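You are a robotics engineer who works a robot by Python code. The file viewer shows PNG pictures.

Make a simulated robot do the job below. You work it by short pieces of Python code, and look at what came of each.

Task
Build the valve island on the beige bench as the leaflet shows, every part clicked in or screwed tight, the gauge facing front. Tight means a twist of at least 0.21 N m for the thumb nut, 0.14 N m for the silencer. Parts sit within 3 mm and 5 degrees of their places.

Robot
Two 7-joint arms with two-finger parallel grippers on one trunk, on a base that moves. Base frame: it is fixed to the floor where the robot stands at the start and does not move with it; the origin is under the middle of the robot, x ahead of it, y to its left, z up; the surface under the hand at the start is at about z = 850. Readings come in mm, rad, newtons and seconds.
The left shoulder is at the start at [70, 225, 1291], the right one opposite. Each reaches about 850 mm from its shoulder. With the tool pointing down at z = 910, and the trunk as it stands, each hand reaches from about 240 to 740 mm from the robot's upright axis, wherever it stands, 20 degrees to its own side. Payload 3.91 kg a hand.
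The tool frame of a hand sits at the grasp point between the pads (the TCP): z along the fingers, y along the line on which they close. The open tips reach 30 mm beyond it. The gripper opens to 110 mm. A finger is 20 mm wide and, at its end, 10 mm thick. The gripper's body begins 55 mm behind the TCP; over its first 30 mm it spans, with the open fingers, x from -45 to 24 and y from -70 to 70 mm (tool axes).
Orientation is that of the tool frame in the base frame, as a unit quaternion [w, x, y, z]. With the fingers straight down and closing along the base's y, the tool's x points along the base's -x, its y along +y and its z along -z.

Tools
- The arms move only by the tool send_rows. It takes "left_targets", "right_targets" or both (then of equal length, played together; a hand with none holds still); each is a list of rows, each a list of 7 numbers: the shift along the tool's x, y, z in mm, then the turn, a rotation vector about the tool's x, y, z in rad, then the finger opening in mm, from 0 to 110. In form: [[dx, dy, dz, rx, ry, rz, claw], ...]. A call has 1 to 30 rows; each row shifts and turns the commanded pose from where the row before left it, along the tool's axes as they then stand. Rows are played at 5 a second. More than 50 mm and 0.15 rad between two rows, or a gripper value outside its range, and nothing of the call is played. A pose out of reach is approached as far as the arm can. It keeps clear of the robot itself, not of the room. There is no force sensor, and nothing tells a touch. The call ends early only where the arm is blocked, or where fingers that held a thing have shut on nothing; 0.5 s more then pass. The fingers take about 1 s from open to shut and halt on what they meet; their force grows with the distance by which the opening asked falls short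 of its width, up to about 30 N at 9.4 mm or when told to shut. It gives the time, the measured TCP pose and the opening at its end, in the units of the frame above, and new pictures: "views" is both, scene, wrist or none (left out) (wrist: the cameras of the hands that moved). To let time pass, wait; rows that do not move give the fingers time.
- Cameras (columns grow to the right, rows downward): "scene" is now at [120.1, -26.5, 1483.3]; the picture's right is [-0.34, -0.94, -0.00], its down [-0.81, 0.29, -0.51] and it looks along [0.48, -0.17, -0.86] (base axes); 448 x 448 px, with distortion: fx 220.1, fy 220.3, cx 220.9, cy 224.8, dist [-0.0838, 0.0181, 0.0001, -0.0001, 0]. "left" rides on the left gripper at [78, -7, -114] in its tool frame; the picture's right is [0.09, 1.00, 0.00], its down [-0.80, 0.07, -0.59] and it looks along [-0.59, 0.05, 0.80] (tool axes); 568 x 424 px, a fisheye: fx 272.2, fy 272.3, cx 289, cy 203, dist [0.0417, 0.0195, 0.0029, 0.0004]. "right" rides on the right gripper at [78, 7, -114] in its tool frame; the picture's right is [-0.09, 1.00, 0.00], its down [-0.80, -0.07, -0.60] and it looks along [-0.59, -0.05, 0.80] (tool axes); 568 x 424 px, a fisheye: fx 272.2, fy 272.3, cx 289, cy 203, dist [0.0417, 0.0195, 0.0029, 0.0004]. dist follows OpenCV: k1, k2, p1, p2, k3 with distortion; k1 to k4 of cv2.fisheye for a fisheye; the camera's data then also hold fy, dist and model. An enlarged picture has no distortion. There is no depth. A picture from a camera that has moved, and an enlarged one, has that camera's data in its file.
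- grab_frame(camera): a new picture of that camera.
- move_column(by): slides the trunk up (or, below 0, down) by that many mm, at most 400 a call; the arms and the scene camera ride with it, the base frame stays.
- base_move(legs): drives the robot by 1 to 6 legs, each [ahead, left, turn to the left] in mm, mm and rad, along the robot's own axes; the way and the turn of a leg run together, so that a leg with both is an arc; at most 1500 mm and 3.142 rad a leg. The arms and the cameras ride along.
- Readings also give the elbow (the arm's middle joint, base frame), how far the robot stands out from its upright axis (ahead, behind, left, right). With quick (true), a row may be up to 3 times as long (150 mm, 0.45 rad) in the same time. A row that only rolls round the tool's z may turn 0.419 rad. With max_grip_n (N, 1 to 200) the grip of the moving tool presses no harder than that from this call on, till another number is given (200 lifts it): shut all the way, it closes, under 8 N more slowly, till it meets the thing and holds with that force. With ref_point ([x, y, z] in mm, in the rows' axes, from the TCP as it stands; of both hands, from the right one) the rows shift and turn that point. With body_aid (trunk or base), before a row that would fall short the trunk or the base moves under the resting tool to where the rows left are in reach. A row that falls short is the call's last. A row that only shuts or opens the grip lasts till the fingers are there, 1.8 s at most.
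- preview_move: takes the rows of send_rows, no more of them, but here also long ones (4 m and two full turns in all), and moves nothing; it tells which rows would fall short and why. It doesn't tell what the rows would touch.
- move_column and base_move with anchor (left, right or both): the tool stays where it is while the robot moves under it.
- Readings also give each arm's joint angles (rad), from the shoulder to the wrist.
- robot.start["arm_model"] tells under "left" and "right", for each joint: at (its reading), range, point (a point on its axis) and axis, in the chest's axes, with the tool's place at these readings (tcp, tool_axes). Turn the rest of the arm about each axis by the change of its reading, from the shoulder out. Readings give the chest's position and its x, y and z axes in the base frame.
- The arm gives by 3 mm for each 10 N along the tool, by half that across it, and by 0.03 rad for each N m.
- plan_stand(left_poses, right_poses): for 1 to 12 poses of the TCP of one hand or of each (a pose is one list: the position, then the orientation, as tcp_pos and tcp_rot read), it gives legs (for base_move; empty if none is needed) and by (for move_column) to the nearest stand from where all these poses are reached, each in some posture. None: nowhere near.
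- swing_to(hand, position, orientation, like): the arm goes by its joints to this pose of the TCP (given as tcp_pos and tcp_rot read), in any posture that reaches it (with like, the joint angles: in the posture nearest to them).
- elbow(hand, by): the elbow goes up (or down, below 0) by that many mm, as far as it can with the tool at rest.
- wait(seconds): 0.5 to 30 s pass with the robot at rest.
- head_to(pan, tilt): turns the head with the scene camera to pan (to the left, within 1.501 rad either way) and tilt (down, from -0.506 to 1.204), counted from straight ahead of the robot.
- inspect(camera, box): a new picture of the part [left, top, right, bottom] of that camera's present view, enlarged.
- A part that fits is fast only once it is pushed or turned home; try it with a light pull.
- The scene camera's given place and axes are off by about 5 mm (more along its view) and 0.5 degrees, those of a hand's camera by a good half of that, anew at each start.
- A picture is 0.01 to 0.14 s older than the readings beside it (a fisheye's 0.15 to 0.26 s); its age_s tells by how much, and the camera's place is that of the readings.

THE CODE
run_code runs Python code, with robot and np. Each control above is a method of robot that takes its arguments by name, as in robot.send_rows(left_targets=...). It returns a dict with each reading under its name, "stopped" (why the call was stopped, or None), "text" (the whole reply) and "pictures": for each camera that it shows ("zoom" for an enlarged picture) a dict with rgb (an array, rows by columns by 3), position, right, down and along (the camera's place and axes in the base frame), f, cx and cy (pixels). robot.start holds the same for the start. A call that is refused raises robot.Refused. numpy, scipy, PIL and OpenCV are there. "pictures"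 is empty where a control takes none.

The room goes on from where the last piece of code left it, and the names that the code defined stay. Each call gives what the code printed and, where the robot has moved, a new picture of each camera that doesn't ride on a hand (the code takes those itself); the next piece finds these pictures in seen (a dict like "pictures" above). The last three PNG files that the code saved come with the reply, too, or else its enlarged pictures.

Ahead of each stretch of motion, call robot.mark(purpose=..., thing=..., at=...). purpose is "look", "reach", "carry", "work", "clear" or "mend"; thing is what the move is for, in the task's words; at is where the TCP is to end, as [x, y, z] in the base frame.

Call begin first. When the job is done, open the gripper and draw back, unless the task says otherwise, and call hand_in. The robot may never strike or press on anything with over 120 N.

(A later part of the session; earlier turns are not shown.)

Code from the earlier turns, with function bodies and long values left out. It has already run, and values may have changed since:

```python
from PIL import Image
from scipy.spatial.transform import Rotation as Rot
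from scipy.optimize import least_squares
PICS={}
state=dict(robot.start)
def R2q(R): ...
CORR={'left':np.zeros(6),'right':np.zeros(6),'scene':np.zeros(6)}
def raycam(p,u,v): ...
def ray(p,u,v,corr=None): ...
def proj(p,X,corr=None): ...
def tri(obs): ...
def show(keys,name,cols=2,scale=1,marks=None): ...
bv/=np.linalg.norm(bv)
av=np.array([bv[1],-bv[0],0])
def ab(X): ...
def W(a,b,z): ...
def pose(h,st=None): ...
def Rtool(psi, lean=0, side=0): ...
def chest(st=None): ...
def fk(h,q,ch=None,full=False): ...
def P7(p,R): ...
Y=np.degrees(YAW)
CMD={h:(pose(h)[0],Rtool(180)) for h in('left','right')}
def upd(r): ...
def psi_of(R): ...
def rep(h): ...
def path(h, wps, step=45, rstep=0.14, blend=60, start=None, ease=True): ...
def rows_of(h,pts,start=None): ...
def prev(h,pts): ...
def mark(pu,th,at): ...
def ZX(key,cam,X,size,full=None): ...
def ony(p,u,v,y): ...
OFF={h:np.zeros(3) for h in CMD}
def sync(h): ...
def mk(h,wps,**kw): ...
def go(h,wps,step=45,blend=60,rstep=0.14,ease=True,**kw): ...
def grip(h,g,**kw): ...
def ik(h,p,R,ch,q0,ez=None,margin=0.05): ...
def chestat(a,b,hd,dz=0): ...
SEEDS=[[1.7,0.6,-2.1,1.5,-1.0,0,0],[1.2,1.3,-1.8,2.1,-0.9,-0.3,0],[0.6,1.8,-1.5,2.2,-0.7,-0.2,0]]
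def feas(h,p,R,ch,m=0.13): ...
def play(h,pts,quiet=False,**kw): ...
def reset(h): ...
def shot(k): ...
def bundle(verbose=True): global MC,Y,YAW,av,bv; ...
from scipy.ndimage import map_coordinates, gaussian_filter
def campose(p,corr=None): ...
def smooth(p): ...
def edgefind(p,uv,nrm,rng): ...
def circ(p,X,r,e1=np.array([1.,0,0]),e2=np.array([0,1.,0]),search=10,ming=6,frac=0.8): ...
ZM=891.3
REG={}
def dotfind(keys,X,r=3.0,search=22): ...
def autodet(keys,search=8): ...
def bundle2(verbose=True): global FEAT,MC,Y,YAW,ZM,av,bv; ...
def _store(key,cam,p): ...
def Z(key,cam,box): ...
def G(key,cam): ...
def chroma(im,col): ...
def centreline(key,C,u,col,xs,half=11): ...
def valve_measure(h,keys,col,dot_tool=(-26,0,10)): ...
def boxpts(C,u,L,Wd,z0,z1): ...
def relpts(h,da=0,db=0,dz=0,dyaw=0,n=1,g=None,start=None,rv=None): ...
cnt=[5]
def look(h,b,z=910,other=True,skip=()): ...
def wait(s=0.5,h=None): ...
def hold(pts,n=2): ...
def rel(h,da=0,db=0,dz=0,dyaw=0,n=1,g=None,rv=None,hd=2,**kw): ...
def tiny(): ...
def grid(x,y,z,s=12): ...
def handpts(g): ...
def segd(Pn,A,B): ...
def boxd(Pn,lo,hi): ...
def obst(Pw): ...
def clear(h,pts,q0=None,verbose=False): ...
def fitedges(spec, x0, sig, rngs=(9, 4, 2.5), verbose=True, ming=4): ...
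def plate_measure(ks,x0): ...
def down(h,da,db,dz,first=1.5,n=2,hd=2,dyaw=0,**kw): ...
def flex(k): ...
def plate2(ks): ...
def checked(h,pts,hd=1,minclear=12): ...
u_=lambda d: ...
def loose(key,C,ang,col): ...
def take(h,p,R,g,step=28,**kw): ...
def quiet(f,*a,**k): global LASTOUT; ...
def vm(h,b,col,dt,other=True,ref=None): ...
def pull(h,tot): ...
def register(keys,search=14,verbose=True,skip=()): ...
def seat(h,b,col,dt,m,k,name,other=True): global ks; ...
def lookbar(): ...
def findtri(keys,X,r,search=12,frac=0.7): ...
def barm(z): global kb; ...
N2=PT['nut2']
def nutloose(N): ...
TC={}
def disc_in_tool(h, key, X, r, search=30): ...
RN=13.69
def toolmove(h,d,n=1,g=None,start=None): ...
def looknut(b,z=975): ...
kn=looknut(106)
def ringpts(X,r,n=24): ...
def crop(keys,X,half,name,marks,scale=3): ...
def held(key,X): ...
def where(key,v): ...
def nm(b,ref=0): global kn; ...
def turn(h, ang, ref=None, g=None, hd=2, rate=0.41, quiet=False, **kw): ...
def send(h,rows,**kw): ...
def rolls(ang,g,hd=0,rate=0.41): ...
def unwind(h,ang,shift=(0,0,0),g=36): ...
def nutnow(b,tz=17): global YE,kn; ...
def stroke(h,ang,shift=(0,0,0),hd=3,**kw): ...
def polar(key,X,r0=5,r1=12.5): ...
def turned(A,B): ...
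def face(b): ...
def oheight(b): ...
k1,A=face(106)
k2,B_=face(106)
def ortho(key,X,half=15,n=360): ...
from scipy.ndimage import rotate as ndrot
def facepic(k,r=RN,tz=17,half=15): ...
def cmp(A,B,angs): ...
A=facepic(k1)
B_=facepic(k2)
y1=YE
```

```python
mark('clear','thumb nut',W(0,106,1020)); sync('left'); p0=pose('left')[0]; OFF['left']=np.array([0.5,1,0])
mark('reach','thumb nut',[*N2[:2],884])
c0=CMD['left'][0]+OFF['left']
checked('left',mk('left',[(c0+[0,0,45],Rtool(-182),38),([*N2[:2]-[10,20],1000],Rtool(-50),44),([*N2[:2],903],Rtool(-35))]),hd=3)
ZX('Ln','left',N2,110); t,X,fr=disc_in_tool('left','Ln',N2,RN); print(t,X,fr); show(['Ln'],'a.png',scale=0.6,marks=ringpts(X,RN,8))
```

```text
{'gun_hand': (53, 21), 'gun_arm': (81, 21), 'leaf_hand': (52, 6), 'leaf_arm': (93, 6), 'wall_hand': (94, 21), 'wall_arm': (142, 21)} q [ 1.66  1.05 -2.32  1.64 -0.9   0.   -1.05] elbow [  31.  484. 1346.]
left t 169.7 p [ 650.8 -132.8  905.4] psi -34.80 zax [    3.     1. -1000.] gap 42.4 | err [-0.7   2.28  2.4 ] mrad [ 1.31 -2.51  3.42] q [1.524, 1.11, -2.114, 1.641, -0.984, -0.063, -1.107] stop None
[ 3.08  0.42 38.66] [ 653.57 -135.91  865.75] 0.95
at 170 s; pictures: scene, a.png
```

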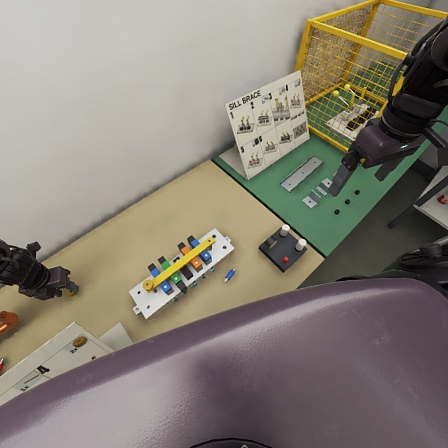

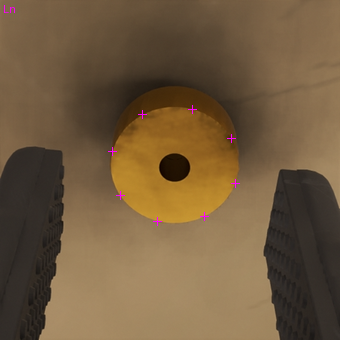

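```python
pts=toolmove('left',[t[0],t[1]+0.7,t[2]-17],2,36); play('left',pts+[(*pts[-1][:2],0)])
assert 25<state['left_finger_gap']<29
mark('carry','thumb nut',W(0,-106,986))
OFF['left']=np.array([-1,2.5,0.5])
checked('left',mk('left',[([*N2[:2]-[15,25],1010],Rtool(-15)),(W(0,-106,1035),Rtool(110)),(W(0,-106,995),Rtool(118))]),hd=3)
kn=looknut(-106); p,R=pose('left'); t,X,fr=disc_in_tool('left',kn[0],p+R@[0,0,17],RN); print(t,ab(X)-[0,-106,ZM+16],fr,findtri(kn,X,3.3,8,0.55))
NV=held(kn[0],X); show(kn,'a.png',cols=3,scale=0.7,marks=ringpts(X,RN,12))
```

```text
left t 171.0 p [ 652.4 -135.3  882. ] psi -34.66 zax [    1.     2. -1000.] gap 27.0 | err [-0.98  2.46  0.66] mrad [ 1.91 -0.6   5.93] q [1.464, 1.063, -2.117, 1.576, -0.93, -0.056, -1.114] stop None
{'gun_hand': (62, 0), 'gun_arm': (87, 0), 'leaf_hand': (91, 7), 'leaf_arm': (136, 0), 'wall_hand': (92, 0), 'wall_arm': (138, 0)} q [ 1.46 -0.06 -1.74  1.38 -1.4  -0.08  2.49] elbow [  55.  167. 1310.]
left t 176.5 p [ 390.7 -513.6  993.8] psi 117.84 zax [    5.    -3. -1000.] gap 27.0 | err [-1.71  3.42 -0.7 ] mrad [-3.09 -5.15 -2.85] q [1.641, -0.082, -1.937, 1.482, -1.204, 0.093, 2.611] stop None
reg ['H63', 'H63w', 'H63x'] 7 rms px 0.11 [-0.65  1.18 -0.61 -1.13 -0.23 -0.73]
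reg ['S63'] 3 rms px 0.08 [-0.    0.04  0.2   0.41 -0.3  -0.58]
reg ['O63'] 4 rms px 0.08 [ 0.59  0.11  0.53 -0.51 -0.25  0.6 ]
[-0.16 -0.73 15.08] [-1.32 -0.69 74.52] 0.95 (array([  -3.46, -104.36,   95.91]), [0.19, 0.19])
at 177 s; pictures: scene, a.png
```

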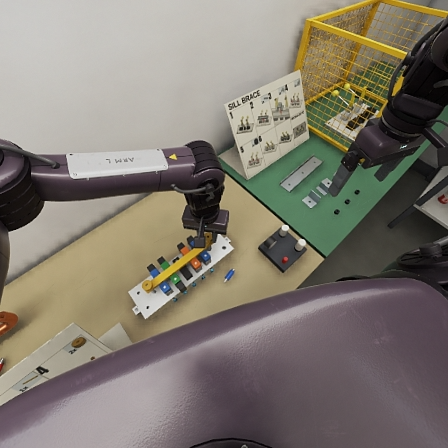

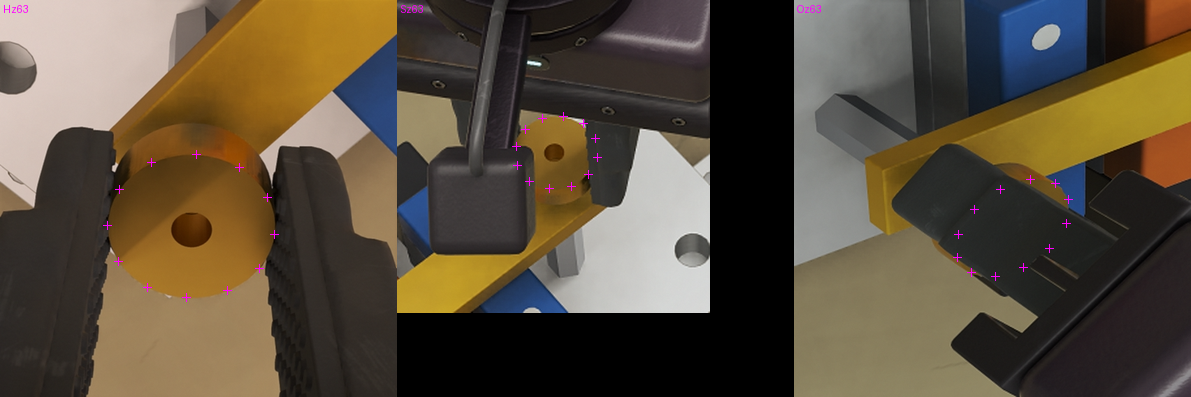

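```python
rel('left',1.1,0.65,-6.5,n=1,rv=[0.002,0.003,0]); m=nm(-106); f0=flex(kn[1]); tiny()
assert np.hypot(m[0],m[1])<2
down('left',-0.2-m[0],-0.05-m[1],60-m[2],first=0.3,n=2); m=nm(-106,f0)
show(kn,'a.png',cols=3,scale=0.5)
```

```text
left t 177.2 p [ 392.  -512.7  988.8] psi 117.84 zax [    6.    -1. -1000.] gap 27.0 | err [-1.61  3.9   0.8 ] mrad [-3.38 -9.17 -2.86] q [1.628, -0.08, -1.946, 1.478, -1.196, 0.084, 2.606] stop None
nut bottom [-0.72  2.28 67.4 ] flex [-173.14  204.49]
Traceback (most recent call last):
  File "code91", line 3, in <module>
    assert np.hypot(m[0],m[1])<2
           ^^^^^^^^^^^^^^^^^^^^^
AssertionError
at 177 s; pictures: scene, a.png
```

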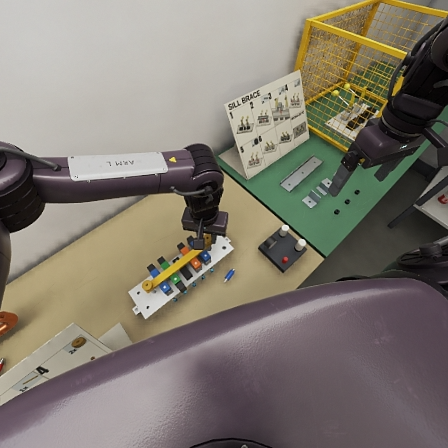

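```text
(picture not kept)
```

```python
rel('left',-0.2-m[0],-0.05-m[1],0,n=1); m=nm(-106); f0=flex(kn[1]); tiny()
assert np.hypot(m[0],m[1])<1.6
down('left',-0.2-m[0],-0.05-m[1],60-m[2],first=0.3,n=2); m=nm(-106,f0)
show(kn,'a.png',cols=3,scale=0.5)
```

```text
left t 177.9 p [ 391.7 -516.4  988. ] psi 117.90 zax [   -1.     5. -1000.] gap 27.0 | err [-1.97  2.58  0.  ] mrad [ 3.48 -1.63 -1.83] q [1.625, -0.094, -1.948, 1.449, -1.201, 0.101, 2.592] stop None
nut bottom [ 0.91 -1.   67.75] flex [-173.38  204.66]
left t 179.0 p [ 391.  -515.8  981.6] psi 117.74 zax [    1.     6. -1000.] gap 27.0 | err [-1.77  2.03  1.35] mrad [ 4.17 -4.37 -4.58] q [1.613, -0.094, -1.955, 1.443, -1.194, 0.091, 2.59] stop None
nut bottom [-0.08 -0.06 61.42] flex [ 0.05 -0.85]
at 179 s; pictures: scene, a.png
```

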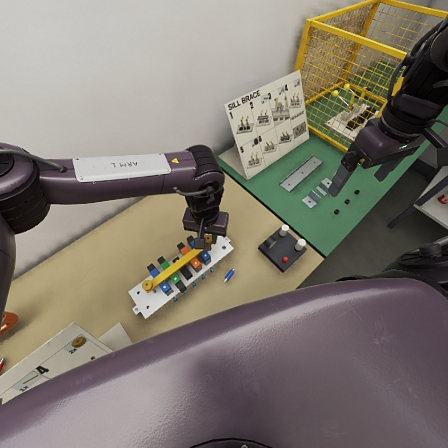

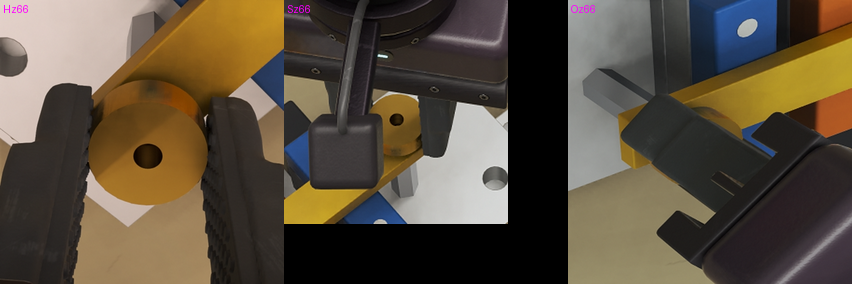

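```python
mark('work','thumb nut',W(0,-106,981))
send('left',[[0,0,0.7,0,0,0.14,0]]+rolls(5.2,0,3)); rep('left'); t,X=nutnow(-106,15); tiny()
assert X[2]-ZM<77.0
for j in range(3):
    z=X[2]
    unwind('left',5.6,(0,0,-2.5 if j==0 else 0)); t,X=nutnow(-106)
    stroke('left',5.6,(0.7*t[0],0.7*(t[1]+0.7),t[2]-17.3)); t,X=nutnow(-106); tiny()
    assert z-X[2]>0.5
show(kn,'a.png',cols=3,scale=0.5)
```

```text
left t 182.5 p [ 390.1 -515.6  981.5] psi 172.09 zax [   -2.     6. -1000.] gap 26.9 | err [-2.66  2.23  1.95] mrad [ 4.12 -1.42  0.85] q [1.838, -0.208, -2.218, 1.511, -0.88, 0.302, -2.557] stop None
   in tool [-0.14 -0.71 14.88] top [-0.07 -0.16 76.34] 0.725 flex [ 0.13 -1.16] rot err mrad [ 3.01 -1.89  1.33]
left t 186.7 p [ 391.7 -515.7  981.8] psi 133.12 zax [   -1.     3. -1000.] gap 35.8 | err [-1.07  2.13 -0.25] mrad [ 0.64 -1.97  3.92] q [1.531, -0.065, -1.854, 1.421, -1.288, 0.002, 2.8] stop None
   in tool [ 1.03 -1.32 15.97] top [-0.07 -0.01 76.36] 0.75 flex [ 0.33 -0.3 ] rot err mrad [-0.11 -1.83  0.63]
left t 191.0 p [ 392.1 -515.7  982. ] psi 172.09 zax [    0.     4. -1000.] gap 26.4 | err [ 0.14  1.91 -0.79] mrad [ 1.99 -3.28  0.86] q [1.855, -0.215, -2.229, 1.52, -0.864, 0.307, -2.539] stop None
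   in tool [ 1.22 -0.74 16.41] top [-0.09 -0.17 75.5 ] 0.65 flex [ 0.84 -0.47] rot err mrad [ 0.64 -6.11  1.87]
left t 195.2 p [ 392.1 -516.   981.8] psi 133.08 zax [   -1.     3. -1000.] gap 36.3 | err [ 0.14  1.61 -0.99] mrad [ 0.64 -1.97  3.12] q [1.539, -0.066, -1.861, 1.428, -1.281, 0.01, 2.805] stop None
   in tool [ 0.34 -0.52 17.32] top [-0.28  0.08 75.9 ] 0.825 flex [ 0.2  -0.85] rot err mrad [-2.58 -1.29  0.65]
left t 200.0 p [ 391.4 -515.   983.1] psi 172.20 zax [   -2.     4. -1000.] gap 26.7 | err [-0.49  2.34  0.93] mrad [ 2.13 -1.29  2.85] q [1.81, -0.188, -2.183, 1.51, -0.927, 0.271, -2.581] stop None
   in tool [-0.15 -0.69 17.2 ] top [-0.25 -0.11 74.92] 0.675 flex [ 0.17 -0.04] rot err mrad [ 0.61 -6.18  0.67]
left t 204.2 p [ 390.2 -517.1  983. ] psi 133.12 zax [   -5.     4. -1000.] gap 35.7 | err [-1.69  0.24  0.83] mrad [2.23 1.69 3.92] q [1.517, -0.066, -1.838, 1.414, -1.302, -0.01, 2.794] stop None
   in tool [ 0.61  0.52 18.21] top [-0.08  0.02 74.68] 0.825 flex [ 0.29 -0.3 ] rot err mrad [-1.01  0.13  0.48]
left t 208.5 p [ 391.3 -514.7  981.6] psi 172.09 zax [   -2.     2. -1000.] gap 26.7 | err [-0.92  1.75  0.93] mrad [ 0.13 -1.15  0.86] q [1.827, -0.195, -2.199, 1.517, -0.901, 0.283, -2.566] stop None
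   in tool [ 0.08 -0.71 17.25] top [-0.08 -0.11 73.73] 0.75 flex [-0.11 -0.92] rot err mrad [-1.49 -5.51  1.45]
at 209 s; pictures: scene, a.png
```

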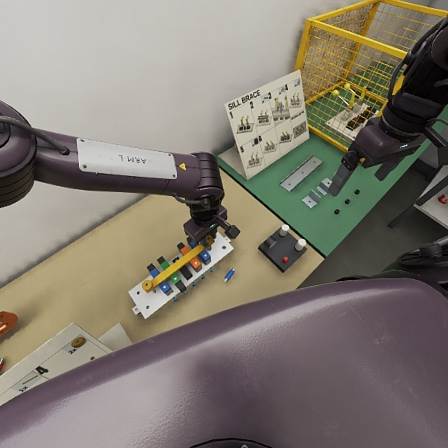

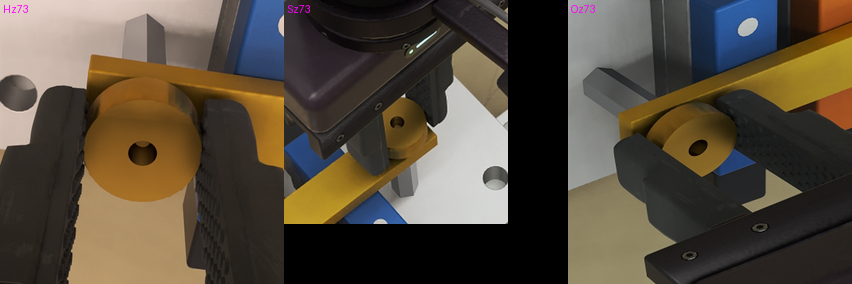

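```python
def oh(k,b):
    c=circ(k,W(0,b,ZM+74.5),3.3,search=12,frac=0.6)
    if c is None: return None
    o,d=ray(k,*c[:2]); S=W(-0.1,b-0.1,0); s=((S-o)[:2]@d[:2])/(d[:2]@d[:2]); return round(float((o+s*d)[2]-ZM),2)
print([oh(f'Oz{i}',-106) for i in(67,69,71,73)])
unwind('left',5.6); t,X=nutnow(-106)
stroke('left',4.3,(0.7*t[0],0.7*(t[1]+0.7),t[2]-17.5)); t,X=nutnow(-106); print(oh(kn[2],-106))
send('left',rolls(1.3,0,3,0.22)); rep('left'); t,X=nutnow(-106); print(oh(kn[2],-106)); y1=YE
show(kn,'a.png',cols=3,scale=0.5)
```

```text
[76.44, 75.6, 74.65, 73.81]
left t 212.7 p [ 391.5 -514.1  981.3] psi 133.33 zax [   -1.     3. -1000.] gap 35.9 | err [-0.72  2.35  0.63] mrad [ 0.64 -1.97  7.59] q [1.529, -0.061, -1.854, 1.429, -1.29, -0.003, 2.806] stop None
   in tool [-0.42 -1.65 17.74] top [-0.1   0.03 73.8 ] 0.8 flex [ 0.18 -0.84] rot err mrad [-0.44 -3.25  1.8 ]
left t 216.9 p [ 391.9 -514.2  980.2] psi 247.16 zax [   -2.     3. -1000.] gap 26.9 | err [-0.03  2.92  0.38] mrad [ 1.36 -0.82 11.04] q [1.777, -0.169, -2.143, 1.497, -0.977, 0.243, -1.306] stop None
   in tool [-0.01 -0.73 17.1 ] top [ 0.17 -0.06 73.91] 0.825 flex [ 0.29 -1.06] rot err mrad [ 2.16 -1.41  8.68]
73.24
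left t 218.8 p [ 391.8 -514.4  979.9] psi 172.20 zax [    2.     2. -1000.] gap 26.5 | err [-0.13  2.72  0.08] mrad [-0.14 -5.14  2.85] q [1.84, -0.208, -2.217, 1.52, -0.88, 0.293, -2.55] stop None
   in tool [-0.25 -0.69 16.72] top [-0.13 -0.1  73.35] 0.65 flex [-0.12 -0.41] rot err mrad [-0.07 -6.92  1.03]
73.28
at 219 s; pictures: scene, a.png
```

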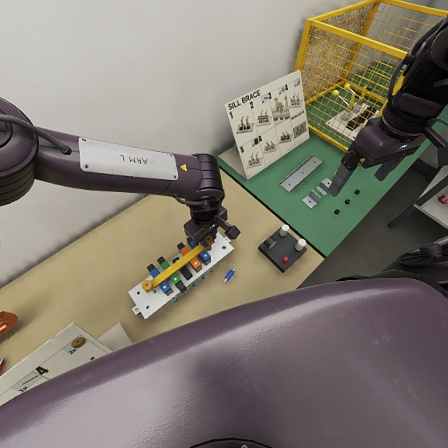

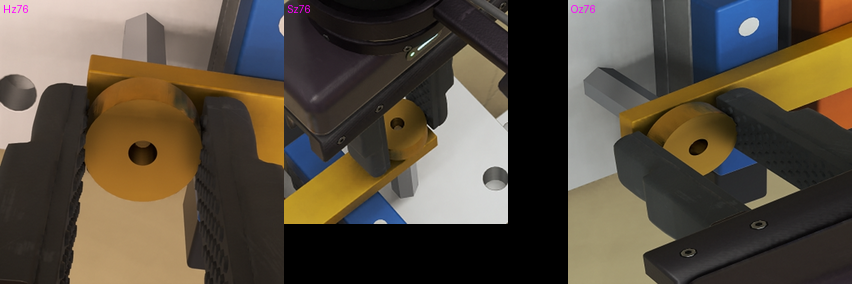

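```python
mark('clear','thumb nut',W(150,320,1090))
send('left',[[0,0,0,0,0,0,38]]); c0=CMD['left'][0]+OFF['left']
checked('left',mk('left',[(c0+[0,0,45],Rtool(-176),40),(W(150,320,1090),Rtool(-11),40)]),hd=1)
G('Lp','left'); G('Sp','scene'); G('Rp','right')
ZX('Spm','scene',W(0,-60,900),90);register('Spm');ZX('Rpm','right',W(0,-90,900),100);register('Rpm')
ZX('St','scene',W(-150,-300,895),56); ZX('Rt','right',W(-150,-300,895),100); show(['Lp','St','Rt'],'a.png',cols=3)
```

```text
{'gun_hand': (94, 23), 'gun_arm': (202, 23), 'leaf_hand': (82, 16), 'leaf_arm': (151, 15), 'wall_hand': (123, 23), 'wall_arm': (171, 23)} q [ 2.16  1.3  -2.22  1.99 -1.45  0.11 -0.57] elbow [ -28.  538. 1387.]
left t 225.0 p [ 621.1 -125.1 1090. ] psi -11.02 zax [    2.    -4. -1000.] gap 40.6 | err [-1.81  3.54  0.5 ] mrad [-4.17 -1.61 -0.38] q [2.126, 1.325, -2.166, 1.997, -1.463, 0.094, -0.569] stop None
reg ['Spm'] 5 rms px 0.10 [-0.1   0.15 -0.18  0.25 -0.11 -0.06]
reg ['Rpm'] 4 rms px 0.09 [ 1.05  0.52  0.82 -1.39  0.21  0.94]
at 225 s; pictures: scene, a.png
```

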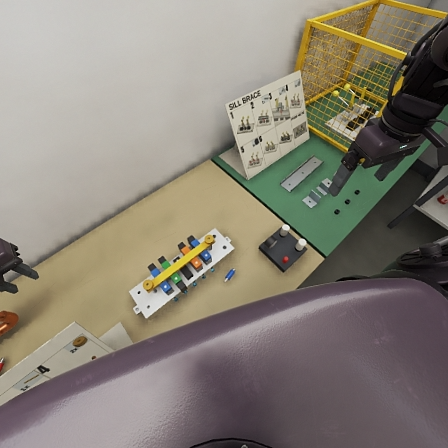

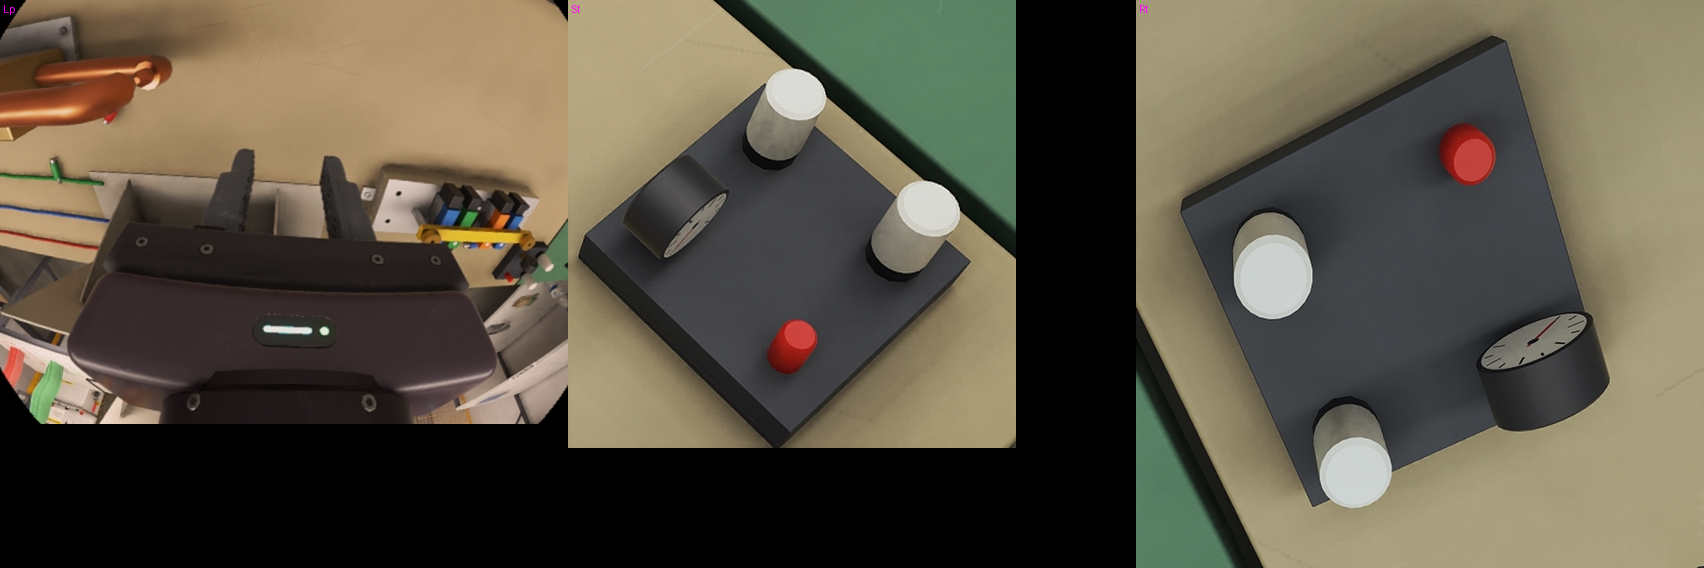

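```python
TP={}
for n,o in dict(silB=[('St',228,93),('Rt',219.5,472)],silF=[('St',360,206),('Rt',137,278)],plug=[('St',232,334),('Rt',336,159)],hub=[('St',126,225),('Rt',398,341)],c1=[('St',402,262),('Rt',45,211)],c2=[('St',221,431),('Rt',371,41)]).items():
    X,e=tri(o); TP[n]=X; print(n,X,ab(X),e)
for n,r_ in(('silB',11),('silF',11),('plug',6.5)):
    for rr in(r_,r_+2): print(n,rr,[c and np.round(c,2) for k in('St','Rt') for c in[circ(k,TP[n]-[0,0,rr-r_],rr,search=3,frac=0.4,ming=2)]])
reset('right'); print(state['right_joint angles'],psi_of(pose('right')[1]))
ch=chest()
for nm_,p in(('silB',TP['silB']+[0,0,15]),('hsB',W(27,-145,955)),('hsF',W(-27,-145,955)),('plug',TP['plug']+[0,0,15]),('hp',W(-27,145,935)),('hg',W(27,145,950))):
    for s in(SEEDS[1],state['right_joint angles'][:6]+[0]):
        q,e,J=ik('right',p,Rtool(Y),ch,s); print(nm_,round(e,3),q,ab(J[3]).round())
```

```text
silB [ 233.77 -716.21  921.85] [-115.09 -334.65  921.85] [0.26, 0.26]
silF [ 165.75 -702.87  922.07] [-184.41 -334.88  922.07] [0.26, 0.26]
plug [ 178.88 -634.37  899.54] [-184.95 -265.14  899.54] [0.15, 0.15]
hub [ 236.82 -645.4   907.35] [-125.97 -264.61  907.35] [0.08, 0.08]
c1 [ 138.72 -720.2   874.9 ] [-207.52 -357.17  874.9 ] [0.17, 0.17]
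c2 [ 161.65 -607.31  875.47] [-207.15 -241.98  875.47] [0.03, 0.03]
silB 11 [array([229.09,  90.41,  -0.17,   0.7 ]), array([220.56, 476.76,   0.02,   0.65])]
silB 13 [array([227.36,  93.7 ,  -0.51,   1.  ]), array([219.22, 472.72,  -0.52,   1.  ])]
silF 11 [array([362.32, 204.79,  -0.19,   0.72]), array([137.08, 281.7 ,   0.2 ,   0.6 ])]
silF 13 [array([360.08, 207.88,  -0.5 ,   1.  ]), array([136.75, 277.28,  -0.52,   0.98])]
plug 6.5 [array([231.66, 334.06,  -0.34,   0.82]), array([338.47, 159.73,   0.01,   0.68])]
plug 8.5 [array([228.5 , 339.4 ,   0.05,   0.4 ]), None]
[0.442, 2.142, -0.112, 2.306, -1.477, 0.632, 2.175] 148.20350513578109
silB 0.001 [ 1.38  1.25 -1.85  1.88 -1.14 -0.19 -1.33] [-363. -414. 1320.]
silB 0.0 [-1.07  2.22  0.32  1.94 -0.69  0.02 -1.1 ] [-289. -395. 1421.]
hsB 0.0 [ 1.43  0.54 -1.8   1.66 -1.27 -0.15 -0.81] [-168. -335. 1304.]
hsB 0.279 [-1.1   2.52  0.66  2.02 -0.72  0.08 -0.66] [-210. -350. 1446.]
hsF 0.0 [ 1.4   0.66 -1.8   1.88 -1.29 -0.23 -0.73] [-199. -359. 1301.]
hsF 0.197 [-1.1   2.52  0.63  2.11 -0.73  0.01 -0.61] [-210. -350. 1446.]
plug 0.0 [ 1.26  1.34 -1.91  2.15 -1.04 -0.39 -1.22] [-393. -412. 1314.]
plug 0.0 [ 0.05  1.21 -0.54  2.11 -1.35 -0.55 -1.34] [-443. -382. 1233.]
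hp 0.0 [ 1.27 -0.23 -1.81  1.45 -1.37 -0.27 -0.25] [ -81. -129. 1258.]
hp 0.836 [-1.1   2.52  0.96  2.46 -0.76 -0.16 -0.22] [-209. -349. 1448.]
hg 0.0 [ 1.34 -0.28 -1.79  1.26 -1.35 -0.16 -0.38] [ -75. -114. 1279.]
hg 0.872 [-1.1   2.52  1.    2.42 -0.77 -0.14 -0.26] [-209. -348. 1449.]
at 225 s; pictures: none, as the robot has not moved
```

```python
SB=TP['silB'];SF=TP['silF']
pts=path('right',[(SB+[0,0,60],Rtool(170),45),(SB+[0,0,15],),(SB+[0,0,90],),(W(27,-145,1030),Rtool(165)),(W(27,-145,955),)]); prev('right',pts)
ch=chest(); ch=(ch[0]+pose('right')[0]-fk('right',state['right_joint angles'])[0],ch[1])
for psi in(150,170):
  q1,e,J=ik('right',SB+[0,0,75],Rtool(psi),ch,[1.5,1.3,-1.9,2.0,-1.2,-0.2,2]); print(psi,q1,e)
  q2,e,J=ik('right',W(27,-145,960),Rtool(psi),ch,[1.6,0.5,-2.0,1.7,-1.1,-0.1,2]); print('  at hsB',q2,e)
for s in np.linspace(0,1,7):
    p,R,J,_=fk('right',np.array(state['right_joint angles'])*(1-s)+q1*s,ch,True); print(p,R[:,2],J[3])
```

```text
right hand would fall short: row 14, 15, 16, 17 (row 14: joint 1, 2 at its end (1 is at the shoulder); short by 27.0 mm and 0.017 rad; another posture of the arm reaches the last pose; with body_aid the robot looks for a place from which the rows are in reach)
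150 [ 1.55  1.32 -1.85  2.   -1.3  -0.12  2.21] 2.8463853102892716e-05
  at hsB [ 1.51  0.52 -1.89  1.7  -1.23 -0.1   2.71] 1.1247541347379393e-05
170 [ 1.57  1.32 -1.87  2.   -1.3  -0.12  1.86] 2.8082910327656128e-05
  at hsB [ 1.55  0.51 -1.94  1.71 -1.19 -0.07  2.38] 6.633969434672396e-06
[ 141.7 -705.7 1238.7] [-0. -0. -1.] [-145.27 -642.88 1498.92]
[ 144.47 -724.09 1199.2 ] [ 0.09  0.06 -0.99] [-160.75 -659.26 1452.43]
[ 158.24 -729.99 1153.01] [ 0.15  0.12 -0.98] [-159.57 -677.93 1408.16]
[ 180.25 -725.41 1106.  ] [ 0.17  0.15 -0.97] [-143.24 -697.76 1371.32]
[ 204.31 -715.61 1062.54] [ 0.14  0.16 -0.98] [-114.85 -717.11 1346.1 ]
[ 223.66 -709.1  1025.28] [ 0.08  0.11 -0.99] [ -78.57 -734.05 1335.2 ]
[ 233.77 -716.2   996.85] [ 0. -0. -1.] [ -39.05 -746.62 1339.66]
at 225 s; pictures: scene
```

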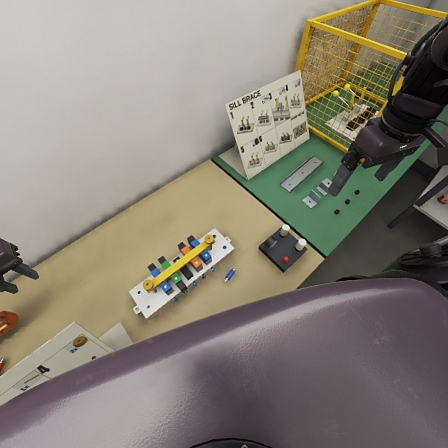

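```python
mark('reach','silencer',SB+[0,0,15])
Rg=Rtool(45); r=robot.swing_to(hand='right',position=[float(x) for x in SB+[0,0,85]],orientation=[float(x) for x in R2q(Rg)],like=[1.6,1.32,-1.92,2.0,-1.28,-0.1,-2.25]); upd(r)
CMD['right']=(SB+[0,0,85],Rg); OFF['right']=np.zeros(3); rep('right'); print(r['text'][:0],r['stopped'])
assert np.linalg.norm(pose('right')[0]-CMD['right'][0])<8
sync('right'); play('right',hold(mk('right',[(SB+[0,0,38],None,40)],step=25),3))
RS=12.5
ZX('Rs','right',SB,110); t,X,fr=disc_in_tool('right','Rs',SB-[0,0,2],RS); print(t,X,fr); G('Rf','right'); show(['Rs','Rf'],'a.png',scale=0.8,marks=ringpts(X,RS,8))
```

```text
right t 230.8 p [ 234.5 -717.7 1006.3] psi 44.77 zax [   -4.     0. -1000.] gap 109.7 | err [ 0.73 -1.49 -0.55] mrad [ 0.32  4.46 -3.97] q [1.538, 1.325, -1.796, 2.012, -1.342, -0.119, -2.232] stop None
 None
right t 232.2 p [ 232.6 -715.1  958.4] psi 44.77 zax [   -0.    -4. -1000.] gap 40.3 | err [-0.45 -0.38 -1.99] mrad [-4.46  0.32 -3.97] q [1.471, 1.283, -1.89, 1.951, -1.192, -0.182, -2.271] stop None
[-1.35  1.39 38.82] [ 231.99 -718.05  919.48] 1.0
at 232 s; pictures: scene, a.png
```

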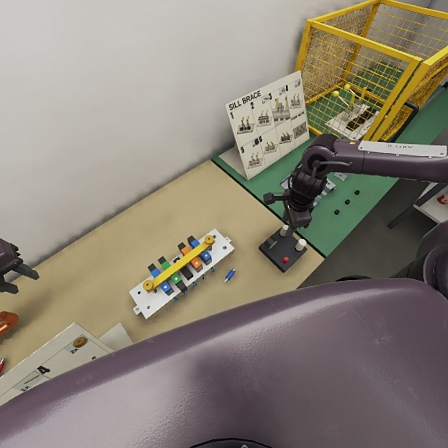

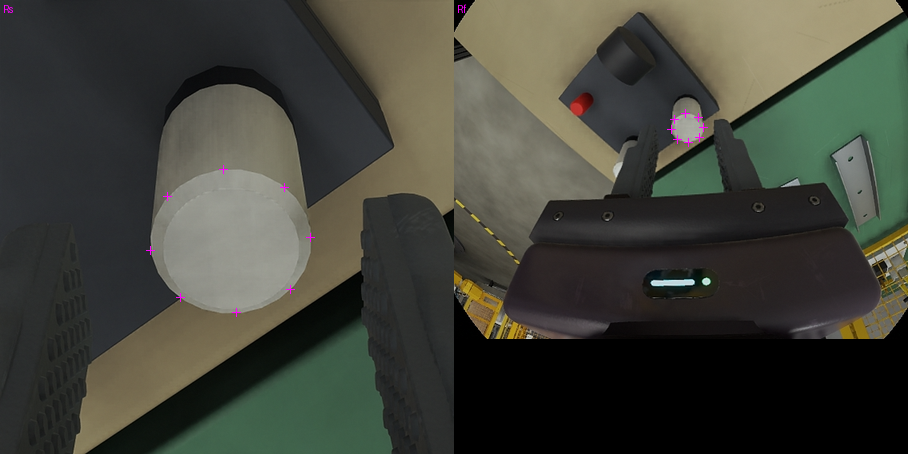

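```python
def camtool(h,key,u,v,z):
    T,Rc=TC[h]; o=T+Rc@CORR[h][:3]; d=Rc@Rot.from_rotvec(CORR[h][3:]).apply(raycam(key,u,v)); return o+d*(z-o[2])/d[2]
ft=np.array([camtool('right','Rs',73/.8,224/.8,30),camtool('right','Rs',366/.8,198/.8,30)]); print(ft, np.array([camtool('left','L1b2',*uv,30) for uv in[(92,464),(415,493)]]))
yb=ft[:,1].mean()
pts=toolmove('right',[t[0],t[1]-yb,t[2]-16],2,34); play('right',hold(pts+[(*pts[-1][:2],0)],1))
p,R=pose('right'); ZX('Rs','right',p+R@[0,0,16],110); t,X,fr=disc_in_tool('right','Rs',p+R@[0,0,16],RS); print(t,X,fr)
assert 22<state['right_finger_gap']<26.5
mark('carry','silencer',W(27,-145,958)); sync('right')
pts=mk('right',[(p+[0,0,35],),(p+[0,0,75],Rtool(52)),(W(27,-155,1030),Rtool(95)),(W(27,-146,985),Rtool(100))],blend=40)
checked('right',pts,hd=3)
def lookR(a,b,z=900):
    i=cnt[0];cnt[0]+=1
    Z(f'H{i}','right',[160,0,410,250]); Z(f'H{i}w','right',[50,0,300,250]); Z(f'H{i}x','right',[280,0,530,250]); register([f'H{i}',f'H{i}w',f'H{i}x'])
    ZX(f'S{i}','scene',W(0,b*0.65,915),72); register(f'S{i}',6); ZX(f'O{i}','left',W(0,b*0.65,915),90); ZX(f'O{i}w','left',W(0,100,905),90); register([f'O{i}',f'O{i}w'],10)
    p,R=pose('right'); ZX(f'Hz{i}','right',p+R@[0,0,40],120); ZX(f'Sz{i}','scene',W(a,b,z),36); ZX(f'Oz{i}','left',W(a,b,z+10),60)
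    return [f'Hz{i}',f'Sz{i}',f'Oz{i}']
kn=lookR(27,-145,910); show(kn,'a.png',cols=3,scale=0.9,marks=[W(27,-145,ZM)])
```

```text
[[  8.47 -20.85  30.  ]
 [  8.96  21.4   30.  ]] [[  8.82 -26.21  30.  ]
 [  8.74  24.69  30.  ]]
right t 233.7 p [ 233.5 -715.8  938. ] psi 44.92 zax [   -2.    -1. -1000.] gap 23.5 | err [0.61 0.66 0.43] mrad [-0.77  1.85 -1.36] q [1.424, 1.257, -1.906, 1.904, -1.131, -0.195, -2.299] stop None
[ 0.12  0.16 15.17] [ 233.78 -717.78  922.29] 0.475
{'gun_hand': (518, 9), 'gun_arm': (569, 9), 'leaf_hand': (286, 9), 'leaf_arm': (340, 9), 'wall_hand': (274, 9), 'wall_arm': (292, 9)} q [ 1.52  0.56 -1.83  1.74 -1.29 -0.08 -2.7 ] elbow [-166. -341. 1329.]
right t 237.3 p [ 407.8 -561.5  983.6] psi 99.98 zax [    1.     2. -1000.] gap 23.5 | err [-1.64 -1.8  -0.97] mrad [ 1.53 -1.29 -0.38] q [1.665, 0.524, -2.019, 1.773, -1.161, 0.0, -2.641] stop None
reg ['H77', 'H77w', 'H77x'] 4 rms px 0.07 [-0.56 -2.17 -1.6   0.92 -1.85  0.47]
reg ['S77'] 4 rms px 0.12 [ 0.02  0.12 -0.36  0.37 -0.05 -0.21]
reg ['O77', 'O77w'] 5 rms px 0.20 [-0.24  0.95  0.2  -1.2   1.   -1.18]
at 237 s; pictures: scene, a.png
```

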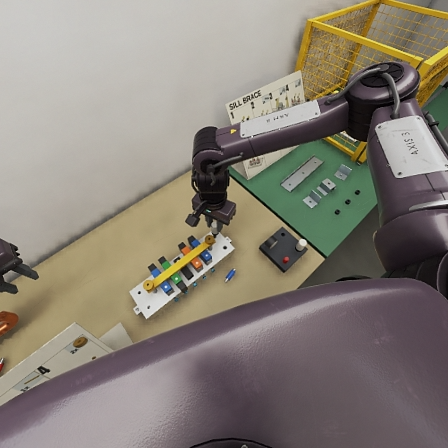

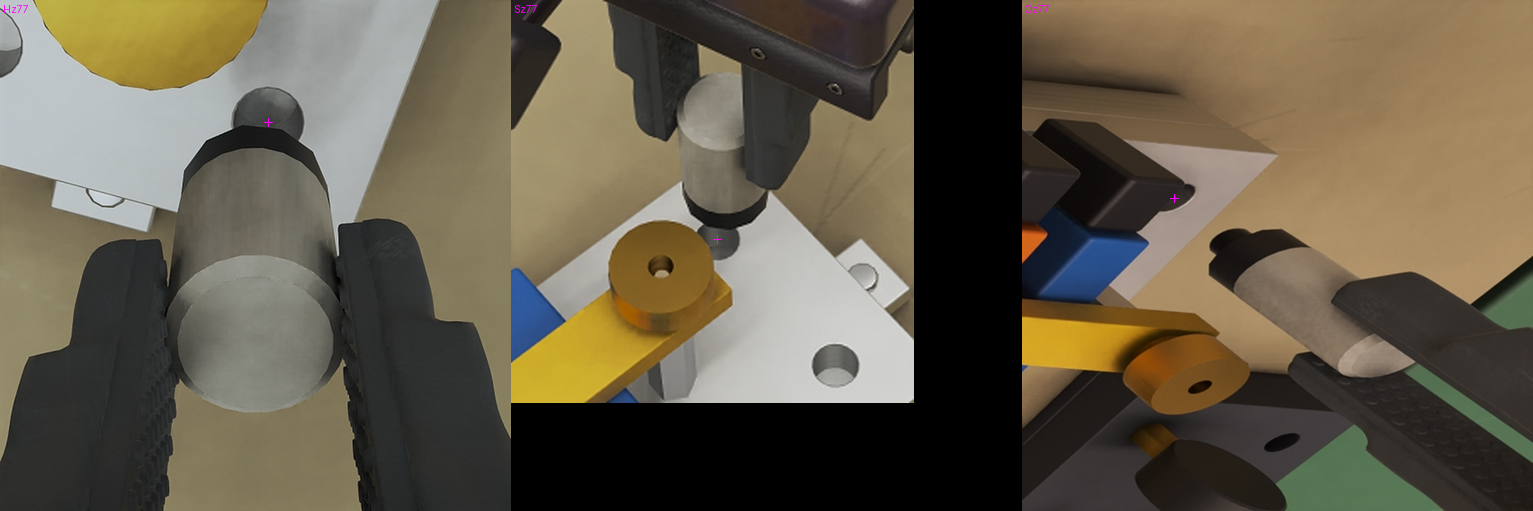

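```python
def silpts(key,top,ax,hs,r,side):
    o,_=campose(key); out=[]
    for h in hs:
        c=top-ax*h; v=o-c; v-=ax*(v@ax); D=np.linalg.norm(v); v/=D; n=np.cross(ax,v); out.append(c+r*(v*r/D+side*n*np.sqrt(1-(r/D)**2)))
    return np.array(out)
def fitcyl(spec,top0,r,rngs=(8,4,2.5),sig=(3,3,0.3,.01,.01),tilt0=(0,0)):
    x=np.r_[top0,tilt0]; x0=x.copy(); axf=lambda x:np.array([x[3],x[4],1])/np.linalg.norm([x[3],x[4],1])
    for rng in rngs:
        D=[]
        for k,side,h0,h1 in spec:
            hs=np.linspace(h0,h1,10); uv=proj(k,silpts(k,x[:3],axf(x),hs,r,side)); t=uv[-1]-uv[0]; n=np.array([t[1],-t[0]])/np.linalg.norm(t); N=np.tile(n,(10,1))
            d,s=edgefind(k,uv,N,rng); ok=s>2.5
            if ok.sum()>2: D.append((k,side,hs[ok],(uv+d[:,None]*N)[ok],n))
        res=lambda x:[(proj(k,silpts(k,x[:3],axf(x),hs,r,side))-uv)@n for k,side,hs,uv,n in D]
        x=least_squares(lambda x:np.r_[np.concatenate(res(x))/0.8,(x-x0)/sig],x,x_scale=[1,1,1,.01,.01],loss='soft_l1').x
    print('  cyl res',[(d[0],d[1],round(float(np.median(e)),1)) for d,e in zip(D,res(x))]); return x[:3],axf(x)
p,R=pose('right'); t,X,fr=disc_in_tool('right',kn[0],p+R@[0,0,15.5],RS); print(t,ab(X),fr)
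top,ax=fitcyl([(kn[0],1,22,34),(kn[0],-1,22,34),(kn[1],-1,20,34),(kn[2],1,18,34),(kn[2],-1,18,34)],X+[0,0,2],RS); print(ab(top),ax,ab(top-56*ax))
crop(kn[1:],top-35*ax,90,'a.png',np.r_[ringpts(top-2*ax,RS),ringpts(top-46*ax,RS),ringpts(top-56*ax,6.3,12)])
```

```text
[-1.2   0.01 17.98] [  24.98 -147.87  965.63] 0.775
  cyl res [('Hz77', 1, -0.1), ('Hz77', -1, 0.3), ('Sz77', -1, -0.3), ('Oz77', 1, 0.1), ('Oz77', -1, -0.3)]
[  24.82 -147.59  967.63] [ 0. -0.  1.] [  24.78 -147.53  911.63]
at 237 s; pictures: a.png
```

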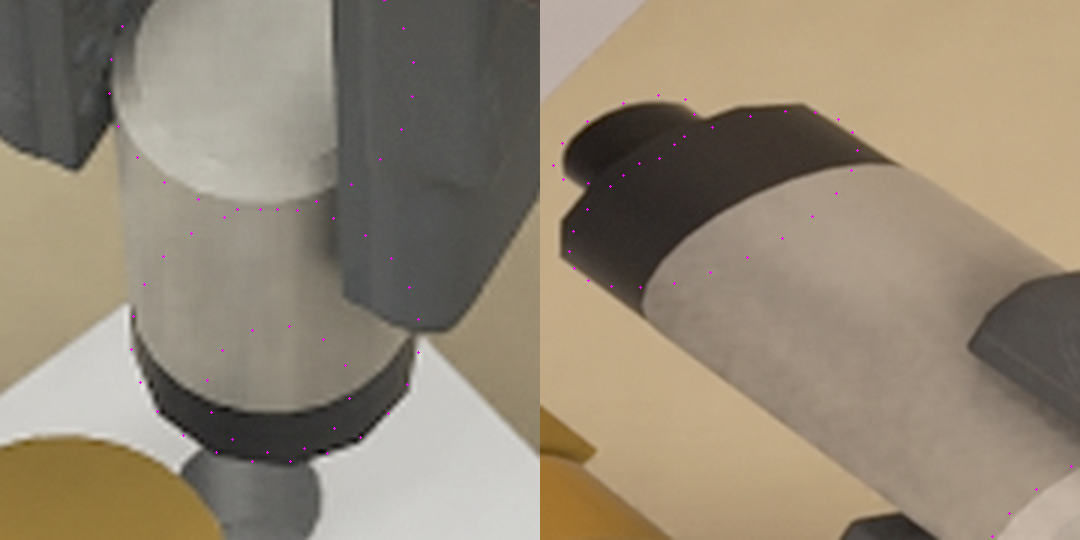

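```python
SV=[held(kn[0],top+[0,0,1.2]),held(kn[0],top-55.5*ax)]
def sm(a,b,ref=0):
    global kn
    kn=quiet(lookR,a,b,915); o=LASTOUT; tp,bt=[where(kn[0],v) for v in SV]; m=ab(bt)-[a,b,ZM]
    print('stub end',m,'top',ab(tp)-[a,b,ZM],'flex',flex(kn[1])-ref,'nreg',len(REG.get(shot(kn[0]),[]))); return m,tp
rel('right',2.2,2.55,-19,n=2,hd=3); m,tp=sm(27,-145); f0=flex(kn[1])
top2,ax2=fitcyl([(kn[0],1,22,34),(kn[0],-1,22,34),(kn[1],-1,16,30),(kn[2],1,18,30),(kn[2],-1,18,30)],tp,RS,rngs=(4,2.5),sig=(3,3,.3,.003,.003)); print(ab(top2-56*ax2)-[27,-145,ZM])
show(kn,'a.png',cols=3,scale=0.7)
```

```text
right t 238.4 p [ 408.7 -558.6  964.4] psi 99.98 zax [    1.     2. -1000.] gap 23.5 | err [-3.4  -0.97 -1.17] mrad [ 1.53 -1.29 -0.38] q [1.625, 0.497, -2.033, 1.735, -1.129, -0.023, -2.649] stop None
stub end [-0.11 -0.04  2.58] top [-0.06 -0.16 59.28] flex [-168.98  203.32] nreg 4
  cyl res [('Hz78', 1, -0.2), ('Hz78', -1, -0.1), ('Sz78', -1, 0.2), ('Oz78', 1, 0.2), ('Oz78', -1, -0.0)]
[-0.14 -0.02  3.28]
at 238 s; pictures: scene, a.png
```

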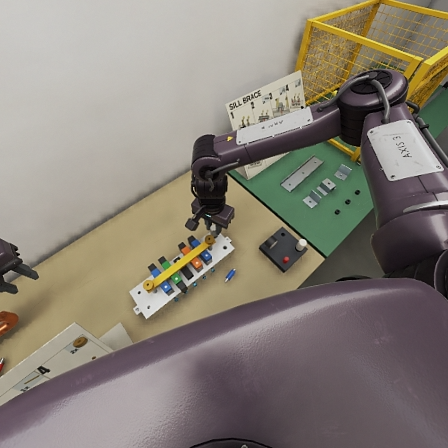

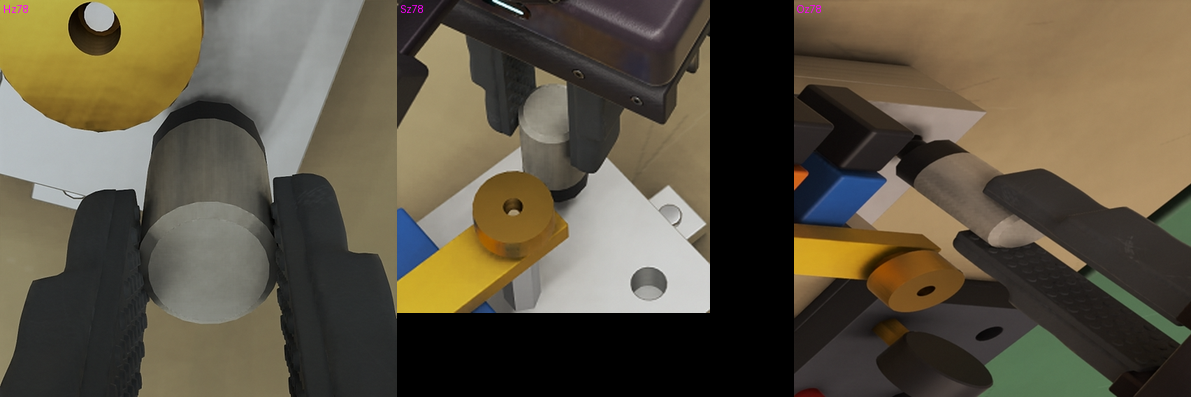

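```python
rel('right',0.1,0,-8.5,n=3); m,tp=sm(27,-145,f0); tiny()
```

```text
right t 239.5 p [ 410.3 -560.5  958.2] psi 99.98 zax [   -4.     1. -1000.] gap 23.5 | err [-1.89 -2.85  1.13] mrad [ 1.04  4.35 -0.38] q [1.613, 0.485, -2.04, 1.714, -1.122, -0.024, -2.656] stop None
stub end [-0.17 -0.16 -3.4 ] top [ 0.07 -0.13 53.3 ] flex [-0.85 -0.39] nreg 2
at 240 s; pictures: scene, a.png
```

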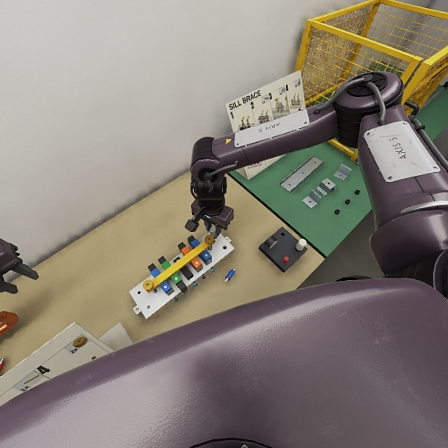

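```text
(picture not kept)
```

```python
def collar(key,a,b,lo=4,hi=22,angs=(-10,0,10,20,30)):
    o,_=campose(key); v=o-W(a,b,0); az=np.arctan2(v[1],v[0]); zs=np.arange(lo,hi,0.05); out=[]
    for da in angs:
        th=az+np.radians(da); Pn=W(a,b,ZM)+RS*np.array([np.cos(th),np.sin(th),0])+np.outer(zs,[0,0,1]); uv=proj(key,Pn)
        pr=map_coordinates(smooth(key).mean(2),[uv[:,1],uv[:,0]],order=1); g=gaussian_filter(pr,6,order=1); out.append(zs[g.argmax()])
    return np.round(out,2)
def sil(a,b):
    global kn,YE
    kn=quiet(lookR,a,b,912); p,R=pose('right'); t,X,fr=disc_in_tool('right',kn[0],p+R@[0,0,17],RS)
    Rc=campose(kn[0])[1]@(TC['right'][1]@Rot.from_rotvec(CORR['right'][3:]).as_matrix()).T; e=Rot.from_matrix(Rc@CMD['right'][1].T).as_rotvec()*1000; YE=e[2]
    print('   in tool',t,fr,'ring',ab(X)-[a,b,ZM],'collar',collar(kn[2],a,b),'flex',flex(kn[1])-f0,'rot',e); return t,X
t,X=sil(27,-145)
mark('work','silencer',W(27,-145,953))
send('right',rolls(2.8,0,3)); rep('right'); t,X=sil(27,-145); show(kn,'a.png',cols=3,scale=0.7)
```

```text
in tool [-1.1   0.01 17.83] 0.8 ring [ 0.18 -0.31 50.25] collar [13.95 14.   14.   13.95 14.  ] flex [-0.85 -0.39] rot [ 0.17  7.17 -2.03]
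right t 241.6 p [ 409.8 -559.3  957.6] psi -60.67 zax [   -2.     4. -1000.] gap 23.5 | err [-2.39 -1.65  0.53] mrad [ 3.74  2.45 -4.21] q [1.422, 0.545, -1.784, 1.677, -1.295, -0.155, 0.058] stop None
   in tool [-1.08  0.08 17.77] 0.775 ring [-1.95 -1.14 48.38] collar [13.4  13.45 13.45 13.45 13.5 ] flex [-1.3 -0.7] rot [ 2.45  3.14 -3.91]
at 242 s; pictures: scene, a.png
```

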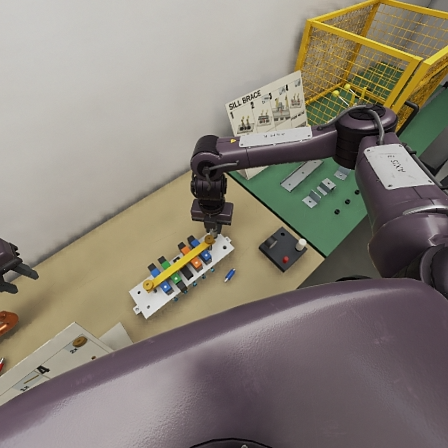

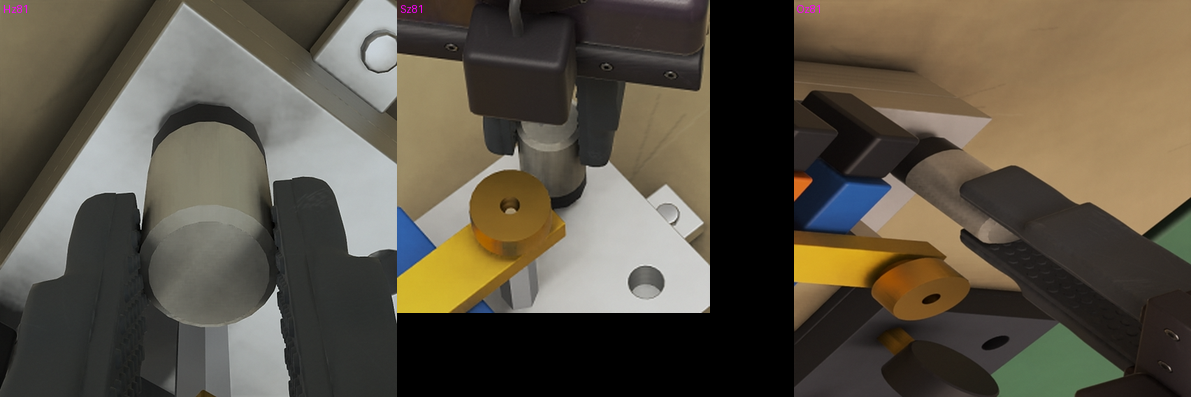

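```python
send('right',rolls(2.8,0,2)); rep('right'); t,X=sil(27,-145)
send('right',[[0,0,-1,0,0,0,30],[0,0,0,0,0,0,30],[0,0,0,0,0,0,30]]); rep('right'); t,X=sil(27,-145); show(kn,'a.png',cols=3,scale=0.7)
```

```text
right t 243.5 p [ 409.8 -558.6  956.8] psi 139.14 zax [   -6.     2. -1000.] gap 23.5 | err [-2.39 -0.95 -0.27] mrad [ 2.09  5.62 -0.02] q [1.381, 0.552, -1.73, 1.67, -1.33, -0.185, 2.84] stop None
   in tool [-1.    0.02 17.73] 0.675 ring [ 0.08 -0.12 48.84] collar [13.05 13.   13.05 13.1  13.05] flex [-1.07 -0.11] rot [-1.01  5.95 37.44]
right t 244.7 p [ 412.  -558.   957.5] psi 139.14 zax [   -5.    -2. -1000.] gap 30.2 | err [-0.19 -0.35 -0.57] mrad [-2.35  5.15 -0.02] q [1.384, 0.548, -1.728, 1.672, -1.333, -0.187, 2.845] stop None
   in tool [ 0.74 -2.73 19.96] 0.9 ring [ 0.26 -0.13 48.76] collar [13.   13.   13.   13.05 13.05] flex [0.09 0.01] rot [-1.27  3.82 -0.72]
at 245 s; pictures: scene, a.png
```

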